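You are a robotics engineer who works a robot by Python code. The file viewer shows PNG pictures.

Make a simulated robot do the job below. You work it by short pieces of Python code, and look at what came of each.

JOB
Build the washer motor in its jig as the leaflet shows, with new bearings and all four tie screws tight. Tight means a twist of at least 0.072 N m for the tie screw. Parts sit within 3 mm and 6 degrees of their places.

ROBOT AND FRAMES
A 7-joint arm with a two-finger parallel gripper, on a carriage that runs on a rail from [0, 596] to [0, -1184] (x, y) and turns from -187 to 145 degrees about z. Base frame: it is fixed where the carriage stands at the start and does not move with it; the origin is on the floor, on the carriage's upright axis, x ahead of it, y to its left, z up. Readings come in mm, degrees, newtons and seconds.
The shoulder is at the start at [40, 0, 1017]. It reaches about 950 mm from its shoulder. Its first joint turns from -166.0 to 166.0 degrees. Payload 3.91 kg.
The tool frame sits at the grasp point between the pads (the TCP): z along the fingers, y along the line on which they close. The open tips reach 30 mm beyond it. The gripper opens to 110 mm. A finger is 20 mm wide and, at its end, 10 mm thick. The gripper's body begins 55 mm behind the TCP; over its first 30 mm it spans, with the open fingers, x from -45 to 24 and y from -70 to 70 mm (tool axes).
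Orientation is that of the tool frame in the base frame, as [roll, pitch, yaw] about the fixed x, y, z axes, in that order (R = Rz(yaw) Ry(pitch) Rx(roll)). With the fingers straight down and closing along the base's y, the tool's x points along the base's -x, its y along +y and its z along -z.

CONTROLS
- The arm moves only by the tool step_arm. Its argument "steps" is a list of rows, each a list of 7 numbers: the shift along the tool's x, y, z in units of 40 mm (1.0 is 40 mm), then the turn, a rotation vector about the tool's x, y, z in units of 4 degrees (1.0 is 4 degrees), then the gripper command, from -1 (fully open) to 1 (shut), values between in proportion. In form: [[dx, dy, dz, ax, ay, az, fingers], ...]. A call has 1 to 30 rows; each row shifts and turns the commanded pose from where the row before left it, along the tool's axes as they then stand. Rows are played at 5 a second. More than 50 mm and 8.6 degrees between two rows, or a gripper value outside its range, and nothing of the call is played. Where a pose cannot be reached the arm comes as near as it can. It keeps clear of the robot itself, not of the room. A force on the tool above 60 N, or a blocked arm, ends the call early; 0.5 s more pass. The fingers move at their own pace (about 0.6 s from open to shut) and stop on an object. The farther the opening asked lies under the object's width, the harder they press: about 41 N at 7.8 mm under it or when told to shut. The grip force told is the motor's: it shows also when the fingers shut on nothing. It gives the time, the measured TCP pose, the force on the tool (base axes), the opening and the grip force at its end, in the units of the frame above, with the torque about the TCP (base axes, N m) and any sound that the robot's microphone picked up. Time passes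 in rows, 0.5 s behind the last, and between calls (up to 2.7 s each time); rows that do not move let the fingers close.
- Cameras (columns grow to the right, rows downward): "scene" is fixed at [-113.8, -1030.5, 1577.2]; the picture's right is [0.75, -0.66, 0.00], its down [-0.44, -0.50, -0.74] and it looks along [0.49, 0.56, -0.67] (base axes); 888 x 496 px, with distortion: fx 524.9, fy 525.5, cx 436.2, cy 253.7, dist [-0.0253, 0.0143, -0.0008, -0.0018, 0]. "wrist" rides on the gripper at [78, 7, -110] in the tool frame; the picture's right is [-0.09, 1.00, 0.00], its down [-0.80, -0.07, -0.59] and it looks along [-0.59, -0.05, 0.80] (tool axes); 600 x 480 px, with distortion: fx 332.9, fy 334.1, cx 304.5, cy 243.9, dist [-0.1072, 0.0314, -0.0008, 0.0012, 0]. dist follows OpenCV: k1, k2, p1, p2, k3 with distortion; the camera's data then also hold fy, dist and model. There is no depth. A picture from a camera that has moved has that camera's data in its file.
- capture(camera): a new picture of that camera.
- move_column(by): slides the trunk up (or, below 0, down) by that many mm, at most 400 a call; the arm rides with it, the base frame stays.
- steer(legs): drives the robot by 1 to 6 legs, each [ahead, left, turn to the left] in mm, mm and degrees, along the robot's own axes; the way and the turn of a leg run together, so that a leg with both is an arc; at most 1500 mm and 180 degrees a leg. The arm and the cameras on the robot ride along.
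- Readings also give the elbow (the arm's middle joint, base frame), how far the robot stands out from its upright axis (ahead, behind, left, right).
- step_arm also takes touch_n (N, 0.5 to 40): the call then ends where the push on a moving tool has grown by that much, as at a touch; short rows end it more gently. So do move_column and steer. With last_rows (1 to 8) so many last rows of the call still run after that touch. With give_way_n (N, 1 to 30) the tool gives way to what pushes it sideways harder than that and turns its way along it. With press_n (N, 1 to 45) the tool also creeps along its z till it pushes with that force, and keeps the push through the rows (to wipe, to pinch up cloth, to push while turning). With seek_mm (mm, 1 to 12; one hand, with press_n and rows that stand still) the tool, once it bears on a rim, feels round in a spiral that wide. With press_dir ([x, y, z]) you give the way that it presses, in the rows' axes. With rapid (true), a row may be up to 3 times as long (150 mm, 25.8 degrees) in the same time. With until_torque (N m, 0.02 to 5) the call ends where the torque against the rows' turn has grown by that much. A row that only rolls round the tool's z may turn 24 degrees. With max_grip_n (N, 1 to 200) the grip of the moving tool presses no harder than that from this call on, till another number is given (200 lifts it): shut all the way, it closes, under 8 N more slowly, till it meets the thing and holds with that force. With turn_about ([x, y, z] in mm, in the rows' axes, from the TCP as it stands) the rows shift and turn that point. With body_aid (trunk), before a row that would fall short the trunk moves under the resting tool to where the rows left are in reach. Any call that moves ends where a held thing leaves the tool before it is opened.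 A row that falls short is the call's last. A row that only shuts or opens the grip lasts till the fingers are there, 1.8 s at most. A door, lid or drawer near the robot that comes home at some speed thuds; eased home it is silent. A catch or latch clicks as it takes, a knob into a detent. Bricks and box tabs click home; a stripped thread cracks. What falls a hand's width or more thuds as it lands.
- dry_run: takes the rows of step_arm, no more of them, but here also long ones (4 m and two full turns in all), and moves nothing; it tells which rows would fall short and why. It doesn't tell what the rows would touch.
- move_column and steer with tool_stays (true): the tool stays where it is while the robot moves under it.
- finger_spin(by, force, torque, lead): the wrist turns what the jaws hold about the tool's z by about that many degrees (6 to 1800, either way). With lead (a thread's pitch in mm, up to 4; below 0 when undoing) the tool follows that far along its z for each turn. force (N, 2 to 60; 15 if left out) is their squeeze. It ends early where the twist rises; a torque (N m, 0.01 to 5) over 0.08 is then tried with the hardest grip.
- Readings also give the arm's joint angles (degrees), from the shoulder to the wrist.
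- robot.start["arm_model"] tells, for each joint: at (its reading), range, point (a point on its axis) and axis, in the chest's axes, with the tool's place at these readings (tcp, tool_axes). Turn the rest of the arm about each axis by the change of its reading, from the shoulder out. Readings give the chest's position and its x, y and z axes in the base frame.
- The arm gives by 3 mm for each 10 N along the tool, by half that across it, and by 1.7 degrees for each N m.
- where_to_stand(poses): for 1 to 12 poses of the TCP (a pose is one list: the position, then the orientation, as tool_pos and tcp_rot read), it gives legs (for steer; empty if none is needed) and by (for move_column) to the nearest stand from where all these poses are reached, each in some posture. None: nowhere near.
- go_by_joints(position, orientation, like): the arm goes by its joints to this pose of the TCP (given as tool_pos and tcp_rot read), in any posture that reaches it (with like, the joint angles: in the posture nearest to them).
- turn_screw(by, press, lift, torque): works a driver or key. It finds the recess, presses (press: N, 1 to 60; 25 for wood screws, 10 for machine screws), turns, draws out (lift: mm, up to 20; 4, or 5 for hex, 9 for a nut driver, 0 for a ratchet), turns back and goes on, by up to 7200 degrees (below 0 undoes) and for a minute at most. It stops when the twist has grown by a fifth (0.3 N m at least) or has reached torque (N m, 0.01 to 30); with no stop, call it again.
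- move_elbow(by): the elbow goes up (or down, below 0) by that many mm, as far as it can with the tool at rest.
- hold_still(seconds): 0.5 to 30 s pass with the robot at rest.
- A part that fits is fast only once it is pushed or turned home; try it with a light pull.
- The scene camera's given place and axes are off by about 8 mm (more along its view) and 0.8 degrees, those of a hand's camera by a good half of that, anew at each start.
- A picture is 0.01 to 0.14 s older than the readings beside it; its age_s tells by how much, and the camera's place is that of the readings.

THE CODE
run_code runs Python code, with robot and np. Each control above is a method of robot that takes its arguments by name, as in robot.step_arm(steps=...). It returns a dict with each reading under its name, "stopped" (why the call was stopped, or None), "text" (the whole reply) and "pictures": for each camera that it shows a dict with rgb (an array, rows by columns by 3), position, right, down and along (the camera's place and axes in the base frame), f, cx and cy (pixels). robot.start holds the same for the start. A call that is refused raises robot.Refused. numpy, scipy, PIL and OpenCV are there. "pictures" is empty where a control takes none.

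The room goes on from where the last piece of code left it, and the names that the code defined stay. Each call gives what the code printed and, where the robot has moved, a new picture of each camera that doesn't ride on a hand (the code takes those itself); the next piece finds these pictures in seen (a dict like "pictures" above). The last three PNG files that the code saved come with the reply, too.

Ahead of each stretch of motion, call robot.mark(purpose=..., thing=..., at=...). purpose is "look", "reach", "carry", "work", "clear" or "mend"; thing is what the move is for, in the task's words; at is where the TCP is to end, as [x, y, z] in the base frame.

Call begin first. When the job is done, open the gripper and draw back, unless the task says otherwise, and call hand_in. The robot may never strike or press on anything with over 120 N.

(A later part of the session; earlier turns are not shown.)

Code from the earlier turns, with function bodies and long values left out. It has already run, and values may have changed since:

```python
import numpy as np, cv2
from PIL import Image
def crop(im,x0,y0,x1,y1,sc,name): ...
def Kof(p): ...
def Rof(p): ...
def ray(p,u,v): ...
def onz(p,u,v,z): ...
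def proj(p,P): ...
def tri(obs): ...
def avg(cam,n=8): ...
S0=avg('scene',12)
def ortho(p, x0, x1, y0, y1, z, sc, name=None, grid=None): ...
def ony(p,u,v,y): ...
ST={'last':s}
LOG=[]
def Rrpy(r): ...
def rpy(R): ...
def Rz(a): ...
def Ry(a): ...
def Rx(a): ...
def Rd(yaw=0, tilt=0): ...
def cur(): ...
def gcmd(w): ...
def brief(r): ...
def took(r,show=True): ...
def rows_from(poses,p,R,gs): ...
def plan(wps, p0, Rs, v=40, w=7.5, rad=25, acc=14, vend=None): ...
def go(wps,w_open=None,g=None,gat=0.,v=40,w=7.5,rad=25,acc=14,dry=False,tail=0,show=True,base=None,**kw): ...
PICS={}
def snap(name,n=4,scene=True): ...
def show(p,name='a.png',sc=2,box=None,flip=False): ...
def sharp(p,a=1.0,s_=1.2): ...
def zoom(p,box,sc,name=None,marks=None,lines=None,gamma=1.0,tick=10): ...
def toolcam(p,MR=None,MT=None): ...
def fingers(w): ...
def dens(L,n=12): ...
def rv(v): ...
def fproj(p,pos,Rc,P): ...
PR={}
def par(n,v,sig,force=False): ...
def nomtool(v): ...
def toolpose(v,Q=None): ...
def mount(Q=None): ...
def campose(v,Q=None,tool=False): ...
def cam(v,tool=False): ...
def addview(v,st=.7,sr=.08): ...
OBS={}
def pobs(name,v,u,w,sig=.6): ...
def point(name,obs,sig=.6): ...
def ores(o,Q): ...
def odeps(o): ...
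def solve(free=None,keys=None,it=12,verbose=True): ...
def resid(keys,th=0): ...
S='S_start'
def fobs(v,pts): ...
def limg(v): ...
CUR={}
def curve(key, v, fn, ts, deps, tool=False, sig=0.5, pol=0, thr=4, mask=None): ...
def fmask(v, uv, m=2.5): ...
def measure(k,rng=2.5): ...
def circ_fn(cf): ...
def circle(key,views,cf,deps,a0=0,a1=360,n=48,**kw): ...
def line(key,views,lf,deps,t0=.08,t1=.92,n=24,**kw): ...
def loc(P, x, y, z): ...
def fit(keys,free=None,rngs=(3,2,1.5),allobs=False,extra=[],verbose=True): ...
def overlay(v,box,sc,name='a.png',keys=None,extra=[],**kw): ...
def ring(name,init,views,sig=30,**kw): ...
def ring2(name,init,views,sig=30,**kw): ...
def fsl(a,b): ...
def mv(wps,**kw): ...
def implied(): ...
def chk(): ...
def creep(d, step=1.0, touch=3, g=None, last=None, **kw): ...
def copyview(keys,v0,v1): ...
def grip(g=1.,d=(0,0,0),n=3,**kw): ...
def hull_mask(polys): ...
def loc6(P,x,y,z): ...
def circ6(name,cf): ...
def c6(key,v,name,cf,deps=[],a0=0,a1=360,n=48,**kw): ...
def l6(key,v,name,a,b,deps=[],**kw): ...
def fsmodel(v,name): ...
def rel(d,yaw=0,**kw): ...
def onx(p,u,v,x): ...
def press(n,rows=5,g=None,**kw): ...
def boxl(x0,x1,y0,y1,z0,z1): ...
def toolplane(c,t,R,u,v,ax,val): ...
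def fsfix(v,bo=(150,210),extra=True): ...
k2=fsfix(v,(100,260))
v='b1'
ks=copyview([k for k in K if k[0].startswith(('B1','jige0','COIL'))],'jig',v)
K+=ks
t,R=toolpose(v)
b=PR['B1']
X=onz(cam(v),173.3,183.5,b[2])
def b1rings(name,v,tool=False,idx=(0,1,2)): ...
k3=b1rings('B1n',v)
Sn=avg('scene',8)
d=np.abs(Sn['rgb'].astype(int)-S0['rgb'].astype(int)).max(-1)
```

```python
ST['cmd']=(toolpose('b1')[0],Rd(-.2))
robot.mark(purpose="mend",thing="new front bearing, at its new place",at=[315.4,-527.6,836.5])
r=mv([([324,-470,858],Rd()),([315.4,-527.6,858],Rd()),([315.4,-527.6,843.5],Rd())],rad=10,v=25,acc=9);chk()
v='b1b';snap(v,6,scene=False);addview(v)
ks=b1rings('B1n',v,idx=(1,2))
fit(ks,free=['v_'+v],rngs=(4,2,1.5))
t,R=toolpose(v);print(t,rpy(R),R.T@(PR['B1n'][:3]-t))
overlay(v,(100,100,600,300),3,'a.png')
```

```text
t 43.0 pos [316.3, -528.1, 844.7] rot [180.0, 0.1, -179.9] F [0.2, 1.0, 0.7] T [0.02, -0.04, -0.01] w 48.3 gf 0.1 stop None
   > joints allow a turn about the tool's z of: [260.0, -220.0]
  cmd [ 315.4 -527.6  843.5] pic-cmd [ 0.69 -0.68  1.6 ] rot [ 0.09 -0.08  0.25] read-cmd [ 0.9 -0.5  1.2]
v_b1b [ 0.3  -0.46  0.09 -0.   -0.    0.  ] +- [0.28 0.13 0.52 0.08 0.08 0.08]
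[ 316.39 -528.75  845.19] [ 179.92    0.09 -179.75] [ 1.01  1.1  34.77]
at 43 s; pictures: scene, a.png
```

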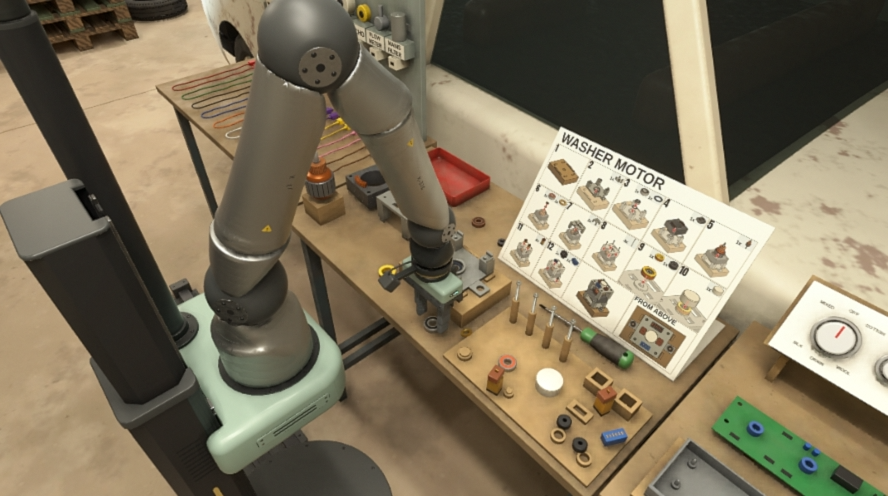

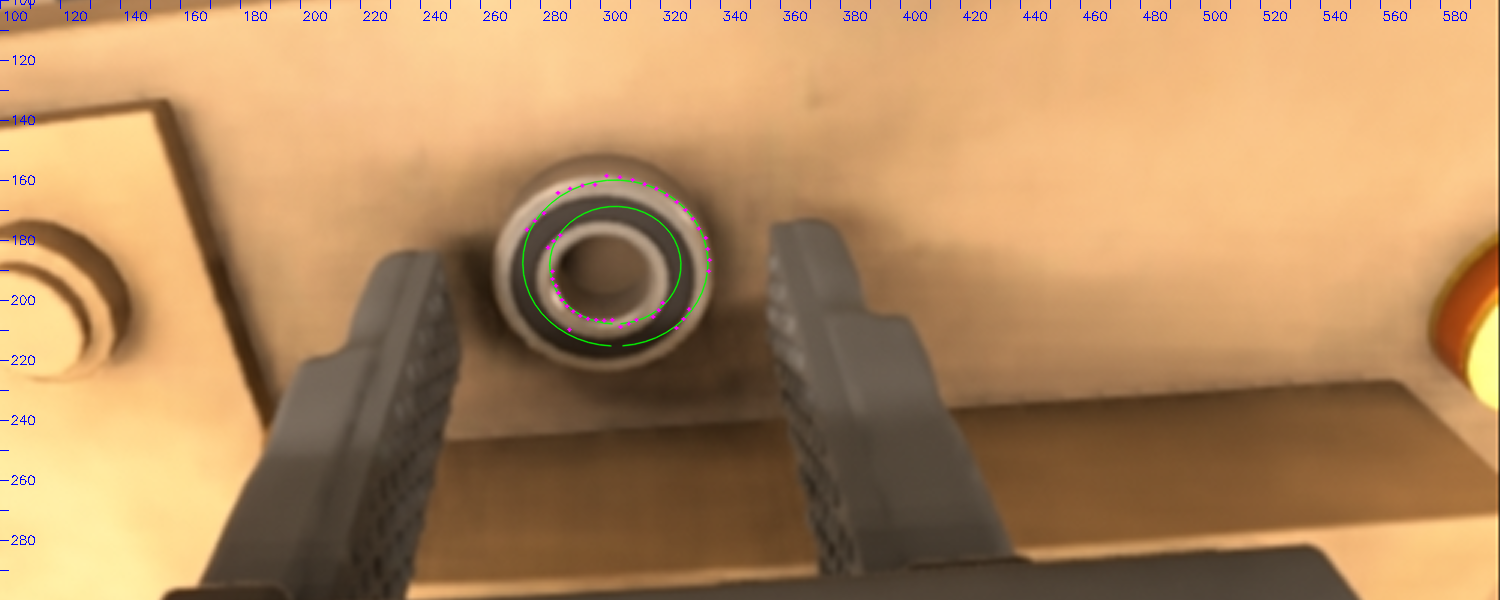

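```python
for k in ks: OBS.pop(k,None);CUR.pop(k,None)
PR['v_b1b'][:]=0
def tring(name,v,uv,z,radii,pols,zsig=2,arcs=None,rsig=.03,rngs=(2.5,2,1.5)):
    # concentric circles in the tool frame; pols: +1 = brighter outside
    X=onz(cam(v,True),*uv,z);par(name,[*X,*radii],np.array([5,5,zsig]+[rsig]*len(radii)),force=True);ks=[]
    for i in range(len(radii)):
        a=(0,360) if arcs is None else arcs[i]
        ks+=circle(name+'_%d'%i,[v],lambda Q,i=i:Q[name][[0,1,2,3+i]],[name],tool=True,pol=-pols[i],a0=a[0],a1=a[1],n=max(8,int((a[1]-a[0])/7)))
    fit(ks,free=[name],rngs=rngs);return ks
k3=tring('B1t',v,(301,191.5),34.5,[14.75,10.45],[1,-1])
overlay(v,(220,130,400,260),6,'a.png')
print(nomtool(v)[0])
```

```text
B1t [-0.8  -1.09 33.6  14.76 10.44] +- [0.39 0.1  0.71 0.03 0.03]
[ 316.09 -528.28  845.1 ]
at 43 s; pictures: a.png
```

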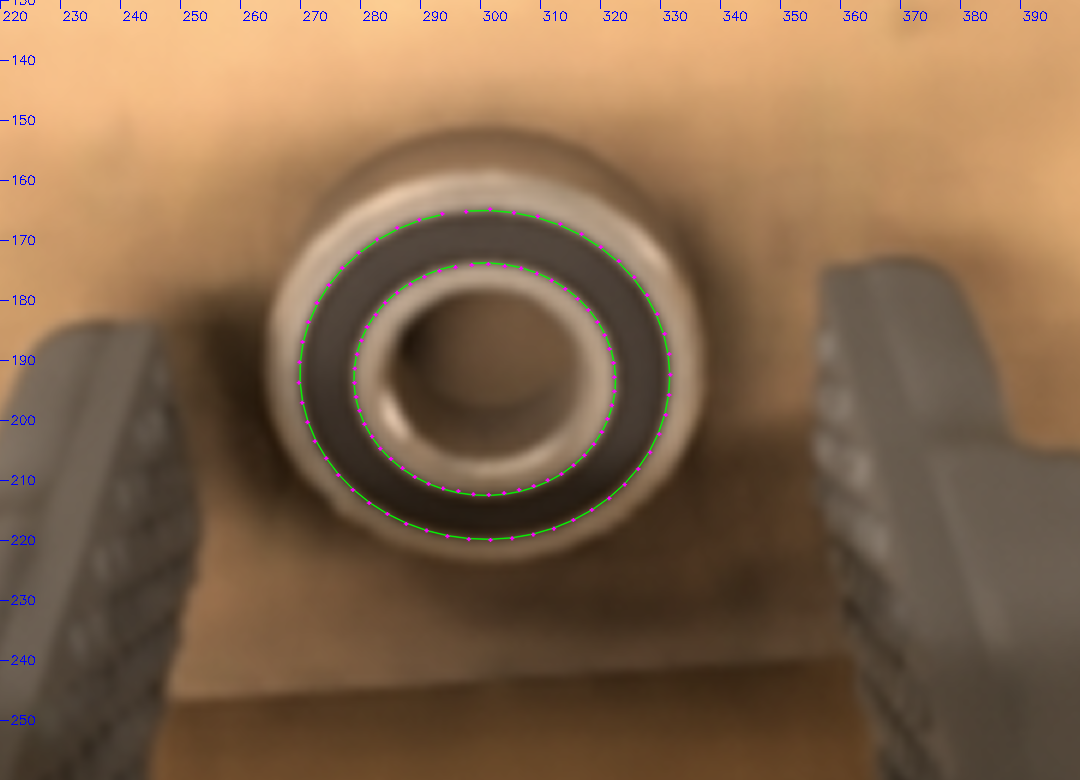

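```python
r=rel([.8,-1.1,-7.8],v=12,acc=6)
r=grip(1.,n=3)
robot.mark(purpose="carry",thing="new front bearing",at=[420.6,-472.4,886])
p0=ST['cmd'][0]
r=mv([([p0[0],p0[1],940],Rd()),([420,-472.4,940],Rd()),([420,-472.4,897],Rd())],rad=[35,22],v=34,acc=9);chk()
v='b1c';snap(v,6,scene=False);addview(v)
k2=fsfix(v,(140,220));fit(k2,free=['v_'+v],rngs=(4,2,1.5));K+=k2
k3=tring('B1t',v,(303,197),26,[14.75,10.45],[1,-1],zsig=1,rngs=(3.5,2,1.5))
t,R=toolpose(v);print(t,'bearing',t+R@PR['B1t'][:3],'seat',PR['FS2'])
overlay(v,(120,50,500,290),4,'a.png')
```

```text
t 44.1 pos [316.6, -527.1, 837.4] rot [180.0, 0.1, 180.0] F [0.2, -0.5, 0.1] T [0.02, 0.01, 0.02] w 48.3 gf 0.0 stop None
   > joints allow a turn about the tool's z of: [260.0, -220.0]
t 45.0 pos [316.6, -527.1, 837.4] rot [180.0, 0.1, 180.0] F [-0.3, 0.3, 0.3] T [0.0, -0.01, 0.0] w 33.5 gf 40.8 stop None
   > mean force: [-0.04, 0.18, -0.19]
   > joints allow a turn about the tool's z of: [260.0, -220.0]
t 47.7 pos [419.0, -472.6, 898.8] rot [-179.9, 0.1, -179.9] F [0.5, 0.4, -0.7] T [-0.02, -0.01, 0.0] w 33.5 gf 40.5 stop None
   > joints allow a turn about the tool's z of: [240.0, -230.0]
  cmd [ 420.  -472.4  897. ] pic-cmd [-0.64  1.15  2.15] rot [0.02 0.03 0.23] read-cmd [-1.  -0.2  1.8]
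v_b1c [ 1.07 -0.12 -0.3  -0.01 -0.   -0.01] +- [0.07 0.08 0.13 0.06 0.06 0.05]
B1t [ 0.11  0.08 25.89 14.75 10.44] +- [0.33 0.09 0.57 0.03 0.03]
[ 420.43 -471.38  898.85] bearing [ 420.3  -471.29  872.96] seat [ 420.62 -472.4   848.45   -0.08]
at 48 s; pictures: scene, a.png
```

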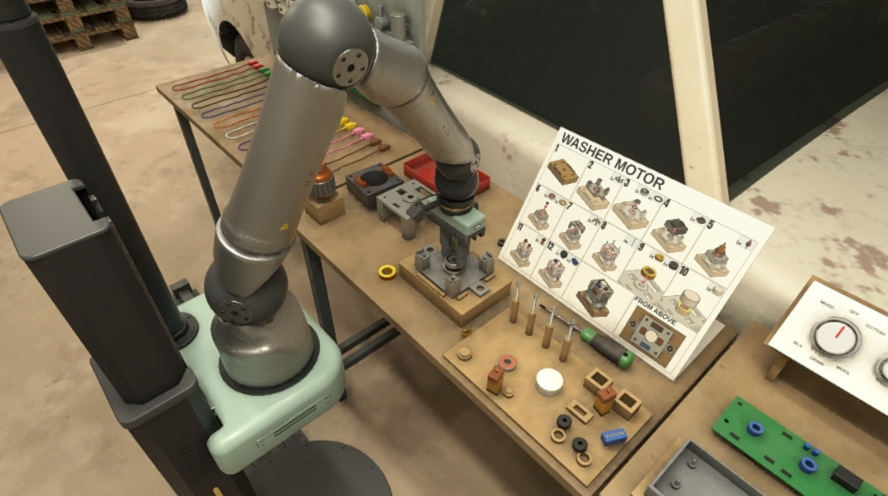

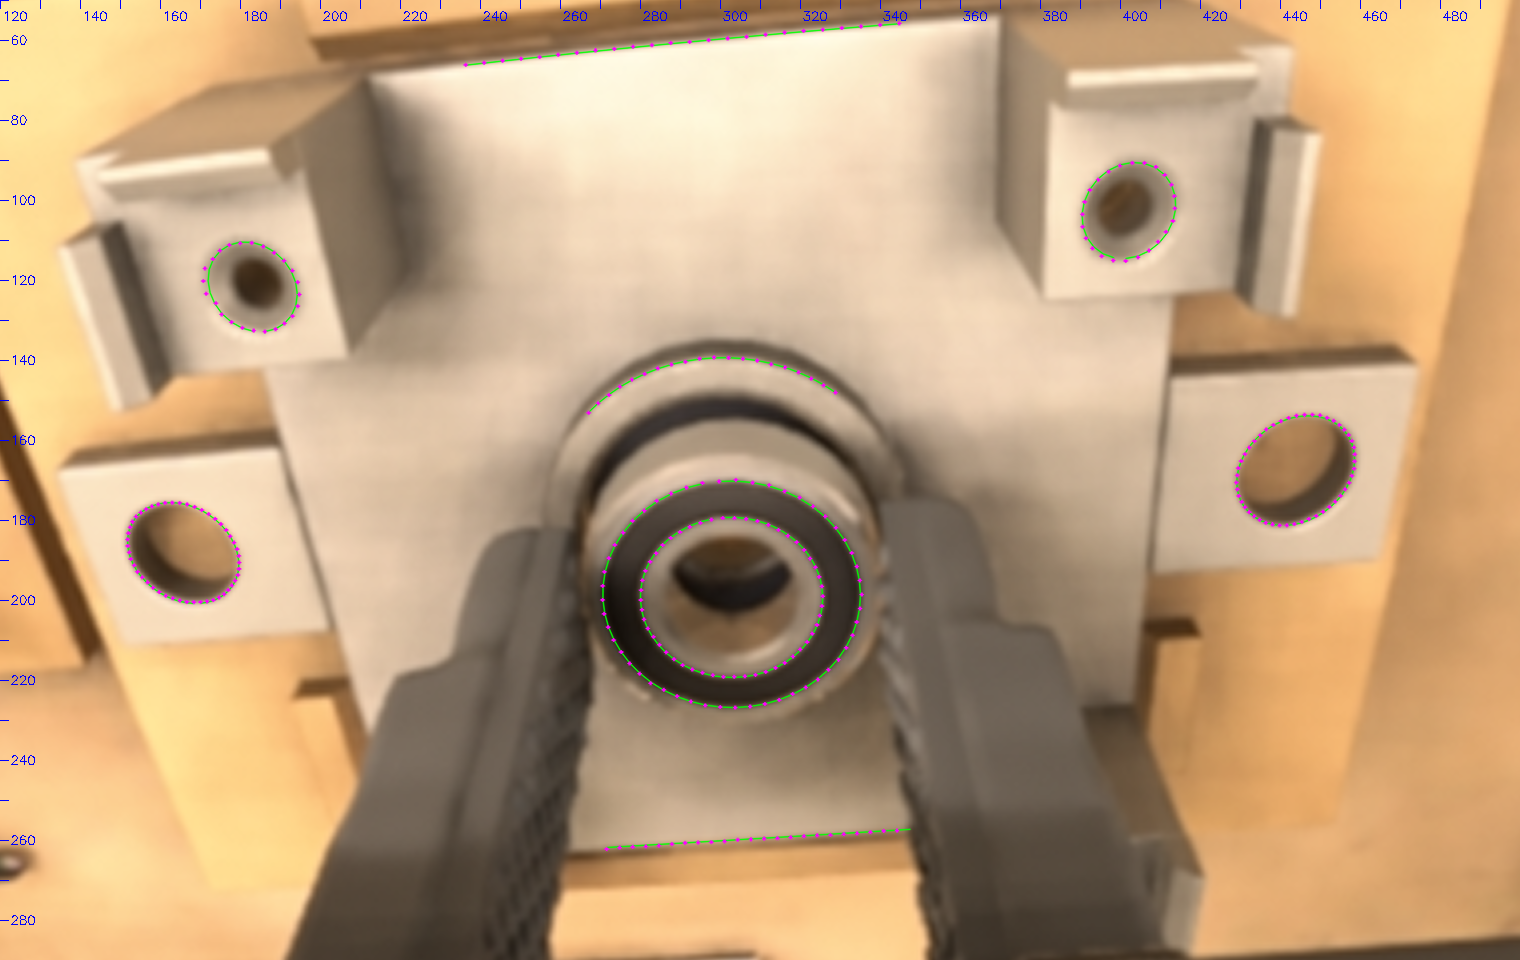

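```python
r=rel([.3,-1.1,-4.5],v=10,acc=6)
r=creep([0,0,-12],step=1,touch=8);t,R=chk()
v='b1d';snap(v,6,scene=False);addview(v)
k2=fsfix(v,(140,220));fit(k2,free=['v_'+v],rngs=(4,2,1.5))
k3=tring('B1t',v,(303,198),26,[14.75,10.45],[1,-1],zsig=1,rngs=(3.5,2,1.5))
t,R=toolpose(v);print(t,'bearing',t+R@PR['B1t'][:3],'seat',PR['FS2'])
overlay(v,(120,50,500,290),4,'a.png')
```

```text
t 48.4 pos [419.8, -474.0, 894.2] rot [180.0, 0.0, 180.0] F [0.0, 0.3, -0.8] T [-0.01, 0.01, 0.03] w 33.5 gf 41.0 stop None
   > joints allow a turn about the tool's z of: [240.0, -230.0]
t 51.1 pos [420.8, -474.7, 888.2] rot [180.0, 0.1, 180.0] F [0.2, -0.1, 0.5] T [-0.02, -0.02, 0.0] w 33.5 gf 40.9 stop stopped in row 11: the force on the tool changed by as much as was asked; the commanded pose now lies on the row's line, as far along as the tool got
   > joints allow a turn about the tool's z of: [240.0, -230.0]
   > stopped in row 11: the force on the tool changed by as much as was asked; the commanded pose now lies on the row's line, as far along as the tool got
  cmd [ 420.3 -473.5  892.5] pic-cmd [ 0.13 -0.12 -5.  ] rot [ 0.15 -0.16  0.14] read-cmd [ 0.5 -1.2 -4.3]
v_b1d [ 0.34  0.69 -0.04 -0.04  0.07  0.03] +- [0.06 0.07 0.12 0.06 0.06 0.05]
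B1t [ 0.1   0.07 25.9  14.75 10.45] +- [0.33 0.09 0.57 0.03 0.03]
[ 420.76 -472.93  887.46] bearing [ 420.7  -472.81  861.56] seat [ 420.62 -472.4   848.45   -0.08]
at 51 s; pictures: scene, a.png
```

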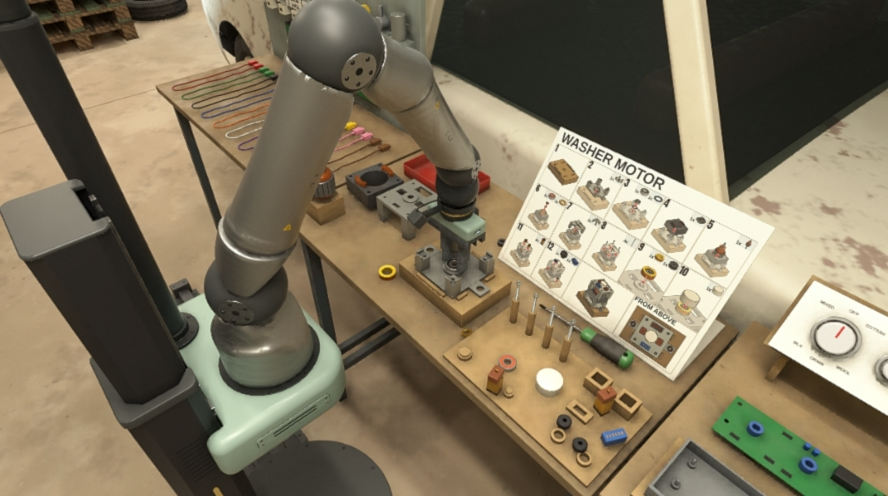

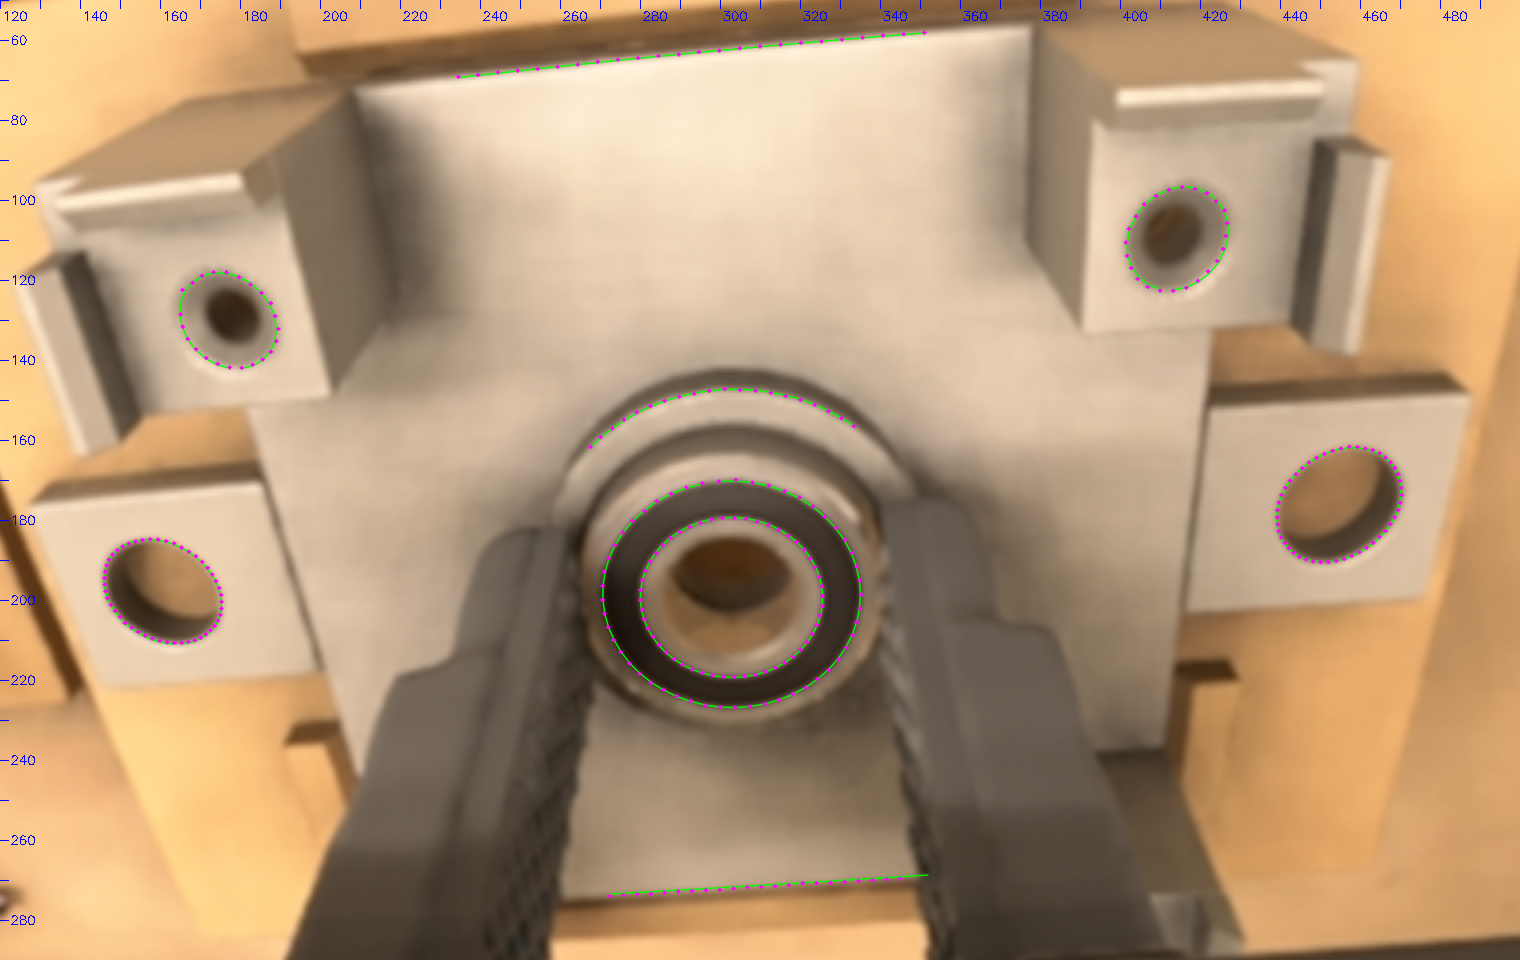

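```python
robot.mark(purpose="work",thing="new front bearing",at=[420.6,-472.5,886])
r=press(28,7);t,R=chk()
v='b1e';snap(v,6,scene=False);addview(v)
k2=fsfix(v,(140,220));fit(k2,free=['v_'+v],rngs=(4,2,1.5))
k3=tring('B1t',v,(303,198),26,[14.75,10.45],[1,-1],zsig=1,rngs=(3.5,2,1.5))
t,R=toolpose(v);print(t,'bearing',t+R@PR['B1t'][:3],'seat',PR['FS2'])
```

```text
t 52.9 pos [418.9, -473.3, 884.4] rot [180.0, 0.0, 180.0] F [-2.9, -0.7, 30.0] T [0.11, 0.13, -0.06] w 33.7 gf 41.0 stop None
   > mean force: [-2.31, -1.13, 22.44]
   > joints allow a turn about the tool's z of: [240.0, -230.0]
  cmd [ 420.3 -473.5  892.5] pic-cmd [ 0.72  1.45 -8.55] rot [ 0.12 -0.05  0.24] read-cmd [-1.4  0.2 -8.1]
v_b1e [ 0.14 -0.71  0.75 -0.02  0.05 -0.09] +- [0.05 0.07 0.11 0.06 0.06 0.05]
B1t [-0.14 -0.03 24.19 14.76 10.45] +- [0.34 0.1  0.59 0.03 0.03]
[ 421.16 -472.76  884.7 ] bearing [ 421.3  -472.75  860.51] seat [ 420.62 -472.4   848.45   -0.08]
at 53 s; pictures: scene
```

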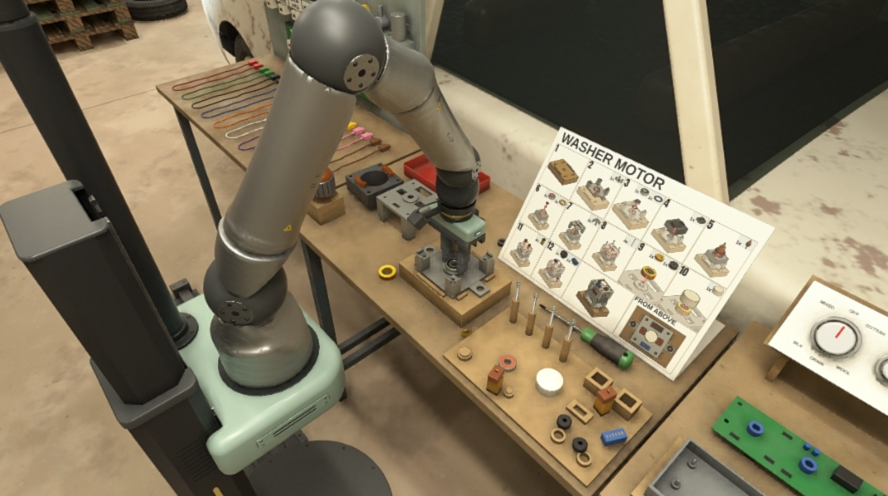

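```python
def up(ds,wait=3,g=None,**kw):
    g=ST['g'] if g is None else g
    rows=[[0,0,-d/40,0,0,0,g] for d in ds]+[[0,0,0,0,0,0,g]]*wait
    r=took(robot.step_arm(steps=rows,**kw));ST['g']=g;return r
r=up([3,4,3.5]);t,R=chk()
v='b1f';snap(v,4,scene=False);addview(v)
k2=fsfix(v,(140,220));fit(k2,free=['v_'+v],rngs=(4,2,1.5))
k3=tring('B1t',v,(303,199),24.2,[14.75,10.45],[1,-1],zsig=1,rngs=(3.5,2,1.5))
t,R=toolpose(v);print(t,'bearing',t+R@PR['B1t'][:3],'seat',PR['FS2'])
```

```text
t 54.1 pos [420.6, -474.8, 885.6] rot [-179.9, 0.0, -179.9] F [0.2, 0.4, -0.6] T [0.03, 0.01, 0.0] w 33.7 gf 40.4 stop None
   > mean force: [0.61, -0.17, -0.56]
   > joints allow a turn about the tool's z of: [240.0, -230.0]
  cmd [ 420.3 -473.5  892.5] pic-cmd [ 0.62 -0.32 -6.13] rot [ 0.05 -0.05  0.13] read-cmd [ 0.3 -1.3 -6.9]
v_b1f [ 0.31  1.13 -0.62 -0.02  0.04  0.02] +- [0.06 0.07 0.12 0.06 0.06 0.05]
B1t [ 0.25  0.03 23.5  14.76 10.45] +- [0.33 0.09 0.56 0.03 0.03]
[ 421.23 -472.69  885.75] bearing [ 420.99 -472.65  862.25] seat [ 420.62 -472.4   848.45   -0.08]
at 54 s; pictures: scene
```

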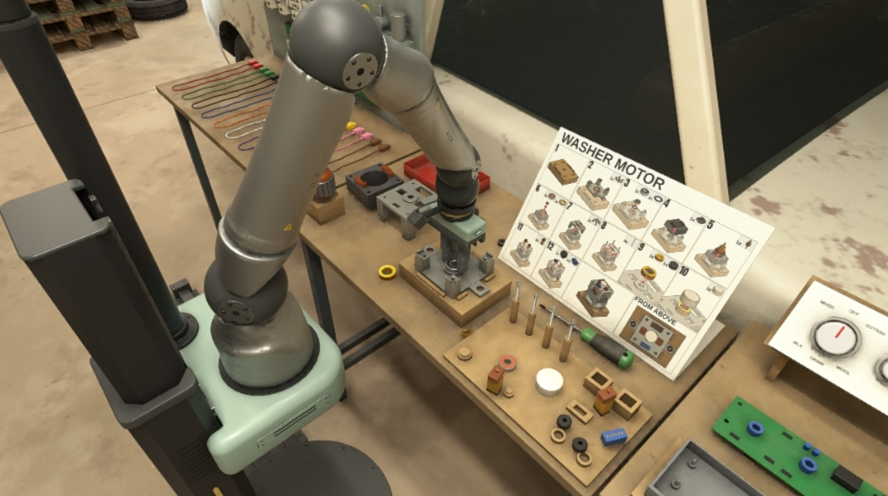

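```python
r=up([1.5],wait=4);t,R=chk()
v='b1g';snap(v,4,scene=False);addview(v)
k2=fsfix(v,(140,220));fit(k2,free=['v_'+v],rngs=(4,2,1.5))
k3=tring('B1t',v,(303,199),23.85,[14.75,10.45],[1,-1],zsig=.1,rngs=(3.5,2,1.5))
t,R=toolpose(v);print(t,'bearing',t+R@PR['B1t'][:3],'seat',PR['FS2'])
```

```text
t 55.2 pos [420.8, -473.6, 886.6] rot [180.0, 0.1, 180.0] F [0.4, -0.8, -0.6] T [0.03, -0.01, 0.01] w 33.7 gf 40.5 stop None
   > mean force: [0.08, -0.19, -0.7]
   > joints allow a turn about the tool's z of: [240.0, -230.0]
  cmd [ 420.3 -473.5  892.5] pic-cmd [-0.01  0.15 -6.07] rot [ 0.12 -0.03  0.23] read-cmd [ 0.5 -0.1 -5.9]
v_b1g [ 0.96  0.63  0.35 -0.04  0.03 -0.05] +- [0.06 0.07 0.12 0.06 0.06 0.05]
B1t [ 0.06  0.01 23.84 14.76 10.45] +- [0.11 0.09 0.1  0.03 0.03]
[ 421.25 -472.72  886.78] bearing [ 421.2  -472.68  862.95] seat [ 420.62 -472.4   848.45   -0.08]
at 55 s; pictures: scene
```

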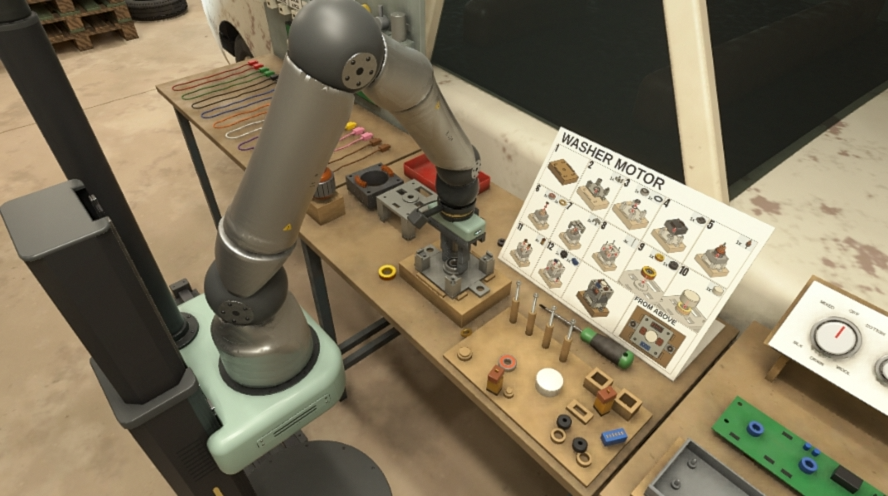

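```python
r=up([-2.2],wait=1)
robot.mark(purpose="clear",thing="new front bearing",at=[421,-472.7,885])
ST['cmd']=(np.array([421.2,-472.7,884.8]),Rd(.15))
r=grip(gcmd(60),(0,0,.8),n=2)
v='b1h';snap(v,4,scene=False);addview(v)
k2=fsfix(v,(140,220));fit(k2,free=['v_'+v],rngs=(4,2,1.5))
k3=tring('B1t',v,(303,199),23.85,[14.75,10.45],[1,-1],zsig=1,rngs=(3.5,2,1.5))
t,R=toolpose(v);print(t,'bearing',t+R@PR['B1t'][:3],'seat',PR['FS2'])
zoom(PICS[S],(295,135,415,230),10,'a.png',gamma=.7)
c=cam(S)
X,e=tri([(cam('fs'),528.9,263.7),(c,350,175.7)]);print(X,e)
for uv in[(350,175.7),(368.2,191.7),(397.8,179.7)]: print(onz(c,*uv,X[2]))
t,R=toolpose('ww');c=cam('S_ww')
zoom(PICS['S_ww'],(380,240,480,335),9,'b.png',lines=[proj(c,t+l@R.T) for l in boxl(65,105,-12,26,-140,-100)])
zoom(PICS['fs'],(420,40,600,300),5,'c.png')
```

```text
t 55.7 pos [419.7, -474.9, 885.3] rot [180.0, 0.0, -179.9] F [-1.1, 1.1, -0.2] T [0.03, -0.03, -0.03] w 33.7 gf 41.3 stop None
   > joints allow a turn about the tool's z of: [240.0, -230.0]
t 56.5 pos [419.7, -475.0, 885.3] rot [180.0, 0.0, -179.9] F [0.0, 0.3, 0.2] T [0.02, 0.02, 0.01] w 59.5 gf 0.1 stop None
   > joints allow a turn about the tool's z of: [240.0, -230.0]
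v_b1h [ 0.71  0.08  0.41 -0.04  0.07  0.03] +- [0.05 0.07 0.11 0.06 0.06 0.05]
B1t [ 0.28  0.02 23.35 14.76 10.45] +- [0.33 0.09 0.56 0.03 0.03]
[ 421.18 -472.72  884.87] bearing [ 420.91 -472.67  861.51] seat [ 420.62 -472.4   848.45   -0.08]
[447.31 -68.79 852.39] [0.49, 0.49]
[447.9  -68.2  852.39]
[ 441.96 -152.56  852.39]
[ 525.39 -158.96  852.39]
at 57 s; pictures: scene, a.png, b.png, c.png
```

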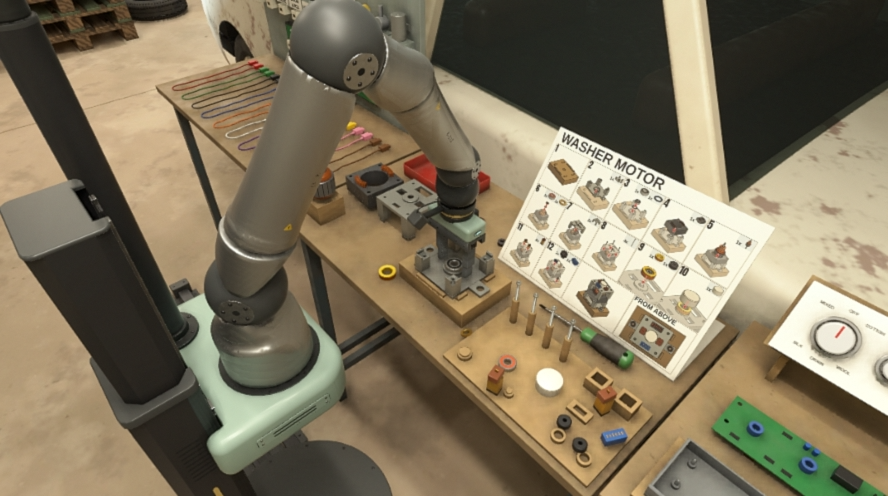

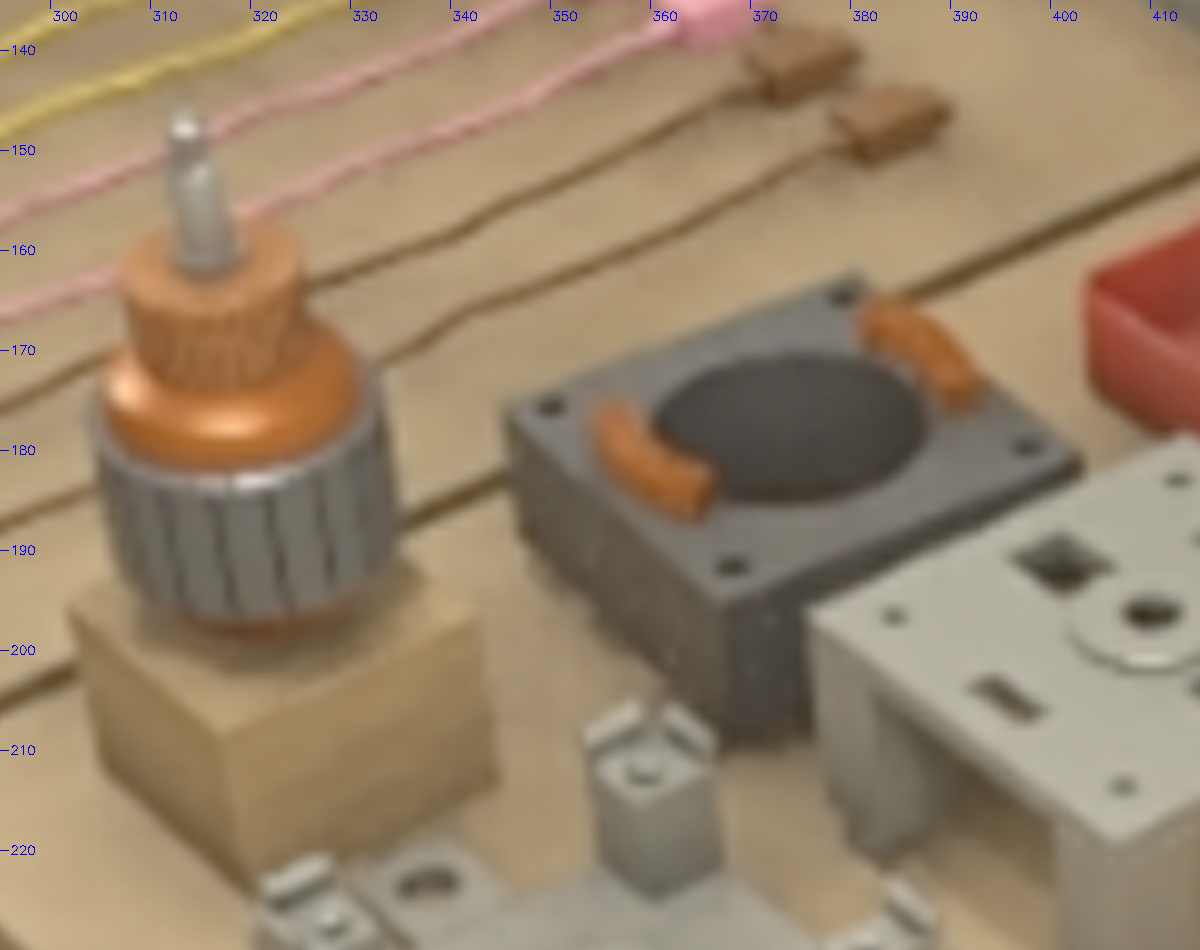

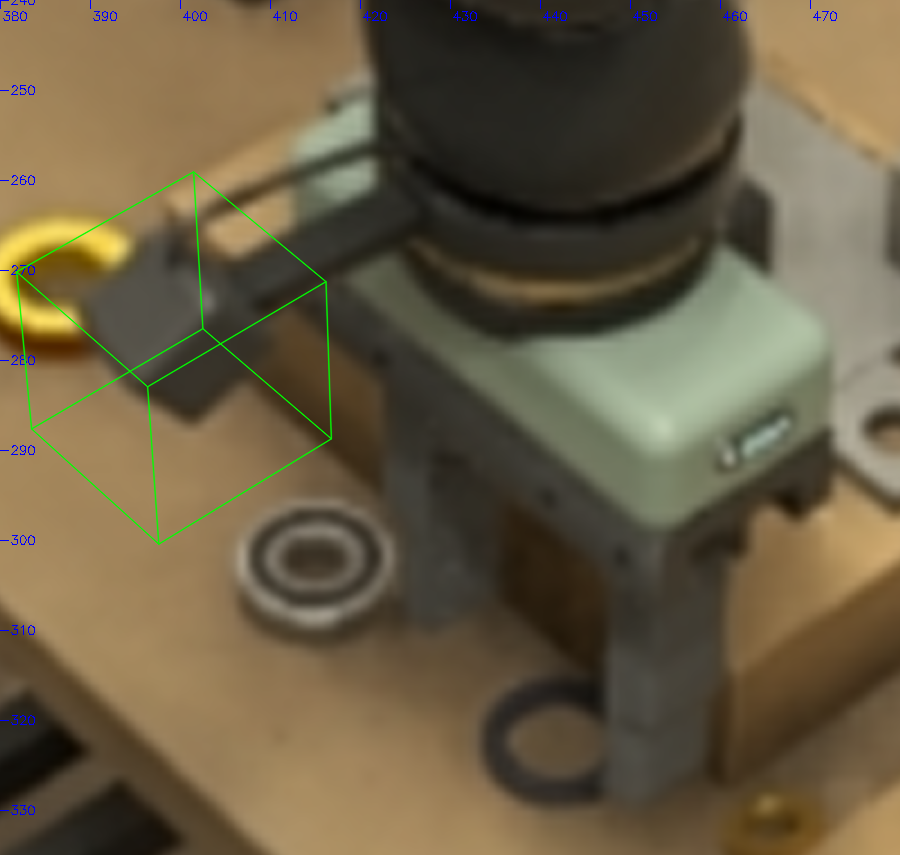

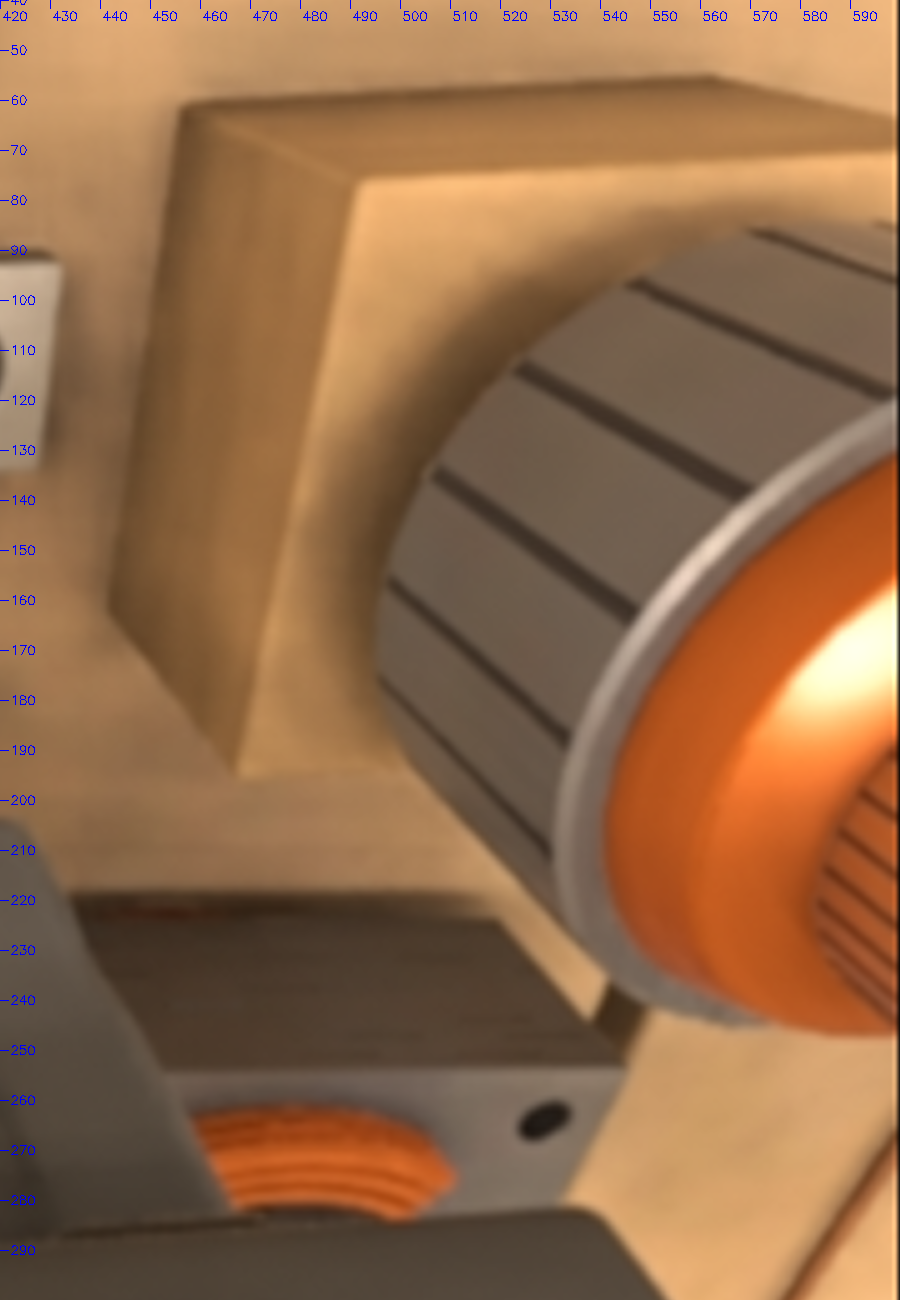

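```python
print(onx(cam(S),313.5,147,352))
robot.mark(purpose="reach",thing="stator",at=[486.6,-113.6,852])
ST['cmd']=(np.array([421.2,-472.7,884.9]),Rd(.1))
r=mv([([421.2,-472.7,955],Rd()),([486.6,-113.6,955],Rd(-4.2)),([486.6,-113.6,915],Rd(-4.2))],rad=[35,30],v=42,acc=11,w_open=110,gat=1.);chk()
v='st';snap(v,6);addview(v)
show(PICS[v],'a.png',2.5,(0,0,600,330))
```

```text
[352.   -93.83 981.03]
t 59.9 pos [485.5, -114.8, 915.7] rot [-179.9, 0.0, 175.6] F [-0.8, -0.3, 0.5] T [-0.02, 0.01, 0.01] w 109.9 gf 0.0 stop None
   > joints allow a turn about the tool's z of: [180.0, -260.0]
  cmd [ 486.6 -113.6  915. ] pic-cmd [-0.32 -1.2   0.1 ] rot [-0.23 -0.04 -0.26] read-cmd [-1.1 -1.2  0.7]
at 60 s; pictures: scene, a.png
```

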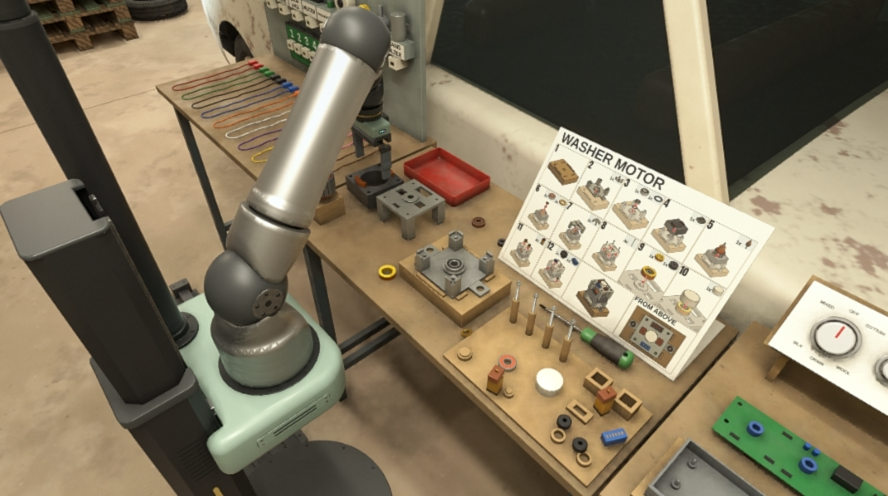

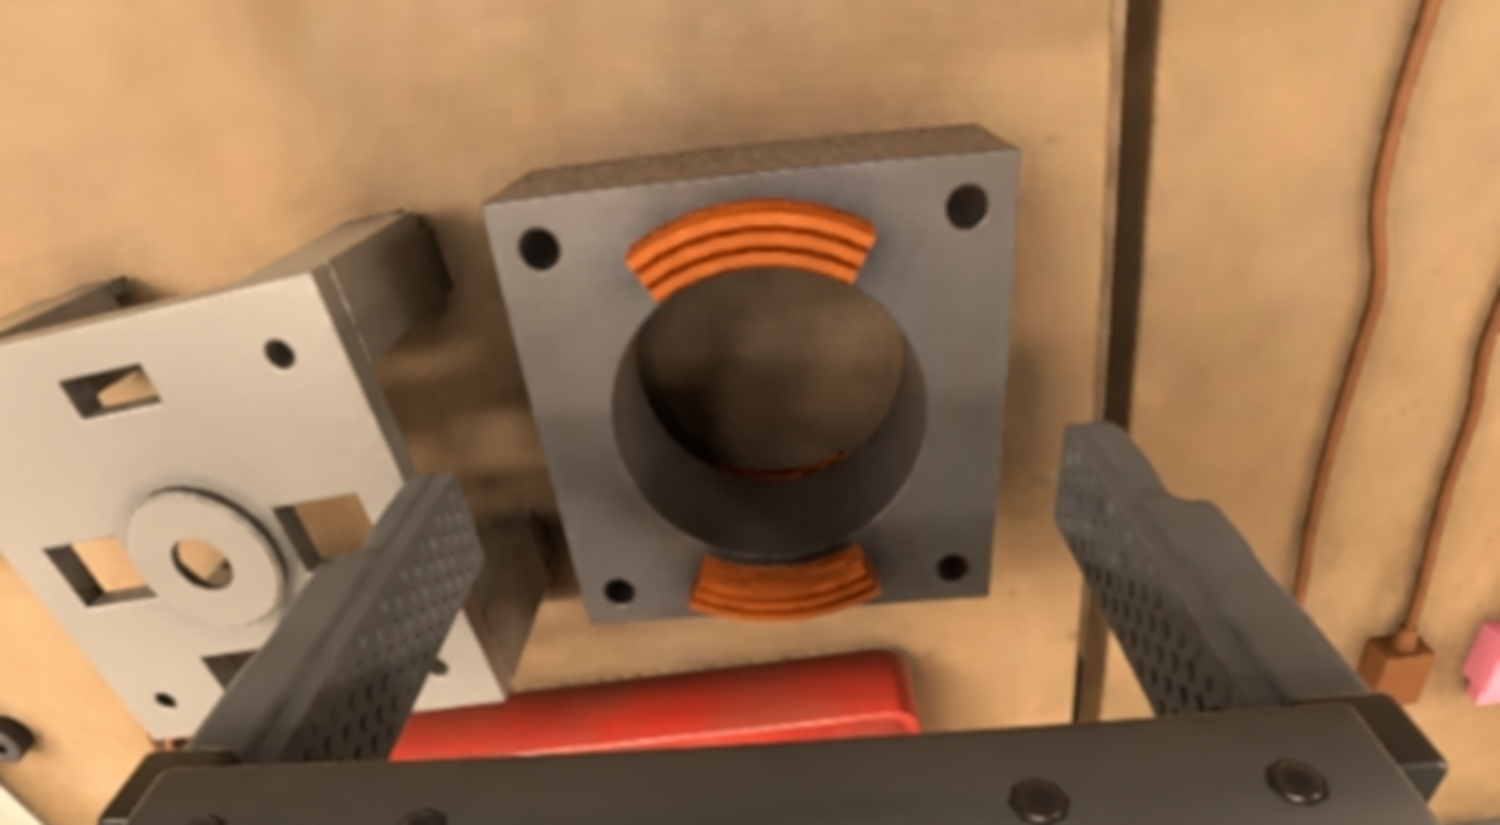

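```python
def sq(name,v,hs,dep=[],sides=(0,1,2,3),tr=((.1,.9),)*4,z=0,**kw):
    # square outline of a 6-dof body; hs(Q)->half size; sides 0 near(-x),1 +y,2 far,3 -y
    ks=[];cs=[(-1,-1),(-1,1),(1,1),(1,-1),(-1,-1)]
    for i in sides:
        a,b=cs[i],cs[i+1]
        ks+=l6(name+'s%d'%i,v,name,lambda Q,a=a:(a[0]*hs(Q),a[1]*hs(Q),z),lambda Q,b=b:(b[0]*hs(Q),b[1]*hs(Q),z),dep,t0=tr[i][0],t1=tr[i][1],**kw)
    return ks
HP=41.9
def holes(name,v,rf,dep=[],which=(0,1,2,3),z=0,**kw):
    ks=[]
    for i in which:
        a=[(-1,-1),(-1,1),(1,1),(1,-1)][i]
        ks+=c6(name+'h%d'%i,v,name,lambda Q,a=a:[a[0]*HP,a[1]*HP,z,rf(Q)],dep,n=16,pol=1,**kw)
    return ks
def px(X,Y,sc=2.5): return ((X+.5)/sc-.5,(Y+.5)/sc-.5)
def rigid(v,uvs,locs,z,zsig=3,tilt=.05,name=None):
    c=cam(v);P=np.array([onz(c,*uv,z) for uv in uvs]);L=np.array(locs,float)
    a=L[:,:2]-L[:,:2].mean(0);b=P[:,:2]-P[:,:2].mean(0)
    th=np.degrees(np.arctan2((a[:,0]*b[:,1]-a[:,1]*b[:,0]).sum(),(a*b).sum()))
    t=P.mean(0)-Rz(th)@L.mean(0);print('scale',np.sqrt((b*b).sum()/(a*a).sum()))
    par(name,[*t,0,0,th],np.array([10,10,zsig,tilt,tilt,10]),force=True);return PR[name]
H4=[(-HP,-HP,0),(-HP,HP,0),(HP,HP,0),(HP,-HP,0)]
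print(rigid(v,[px(539,249),px(967,206),px(952,567),px(619,591)],H4,852.4,name='STA'))
par('STd',[50,3.6,35],3)
def stmodel(name,v,bore=True,sides=(0,1,2,3),which=(0,1,2,3)):
    ks=sq(name,v,lambda Q:Q['STd'][0],['STd'],sides=sides,tr=((.05,.95),(.05,.95),(.03,.22),(.05,.95)))+holes(name,v,lambda Q:Q['STd'][1],['STd'],which=which)
    if bore: ks+=c6(name+'b1',v,name,lambda Q:[0,0,0,Q['STd'][2]],['STd'],a0=45,a1=135,n=20)+c6(name+'b2',v,name,lambda Q:[0,0,0,Q['STd'][2]],['STd'],a0=225,a1=315,n=20)
    return ks
k2=stmodel('STA',v);fit(k2,free=['STA','STd'],rngs=(3,2,1.5))
print(rigid(v,[px(280,353),px(164,699)],[H4[1],H4[3]],863,name='RS'))
par('RSd',[55.4,3,19,7,4],3)
k3=sq('RS',v,lambda Q:Q['RSd'][0],['RSd'],sides=(0,1,2,3))+holes('RS',v,lambda Q:Q['RSd'][1],['RSd'],which=(1,3))
k3+=c6('RSbo',v,'RS',lambda Q:[0,0,Q['RSd'][4],Q['RSd'][2]],['RSd'])+c6('RSbi',v,'RS',lambda Q:[0,0,Q['RSd'][4],Q['RSd'][3]],['RSd'])
fit(k3,free=['RS','RSd'],rngs=(3,2,1.5))
t,R=toolpose(v);print(t,rpy(R),R.T@(PR['STA'][:3]-t))
overlay(v,(0,30,460,300),3.4,'a.png')
```

```text
scale 0.9979732036762435
[ 488.05 -113.3   852.4     0.      0.     -4.11]
STA [ 488.26 -113.35  852.19   -0.      0.     -4.12] +- [0.1  0.05 0.22 0.05 0.05 0.06]
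STd [51.47  4.05 34.71] +- [0.09 0.05 0.1 ]
scale 1.0134678617702924
[ 492.72 -250.77  863.      0.      0.     -0.33]
RS [ 492.02 -248.84  865.02    0.     -0.     -0.11] +- [0.19 0.35 0.39 0.05 0.05 0.09]
RSd [55.62  2.95 17.88  7.32  4.18] +- [0.14 0.09 0.14 0.13 0.16]
[ 486.28 -114.8   915.1 ] [-179.78    0.05  175.54] [-1.8   1.84 62.9 ]
at 60 s; pictures: a.png
```

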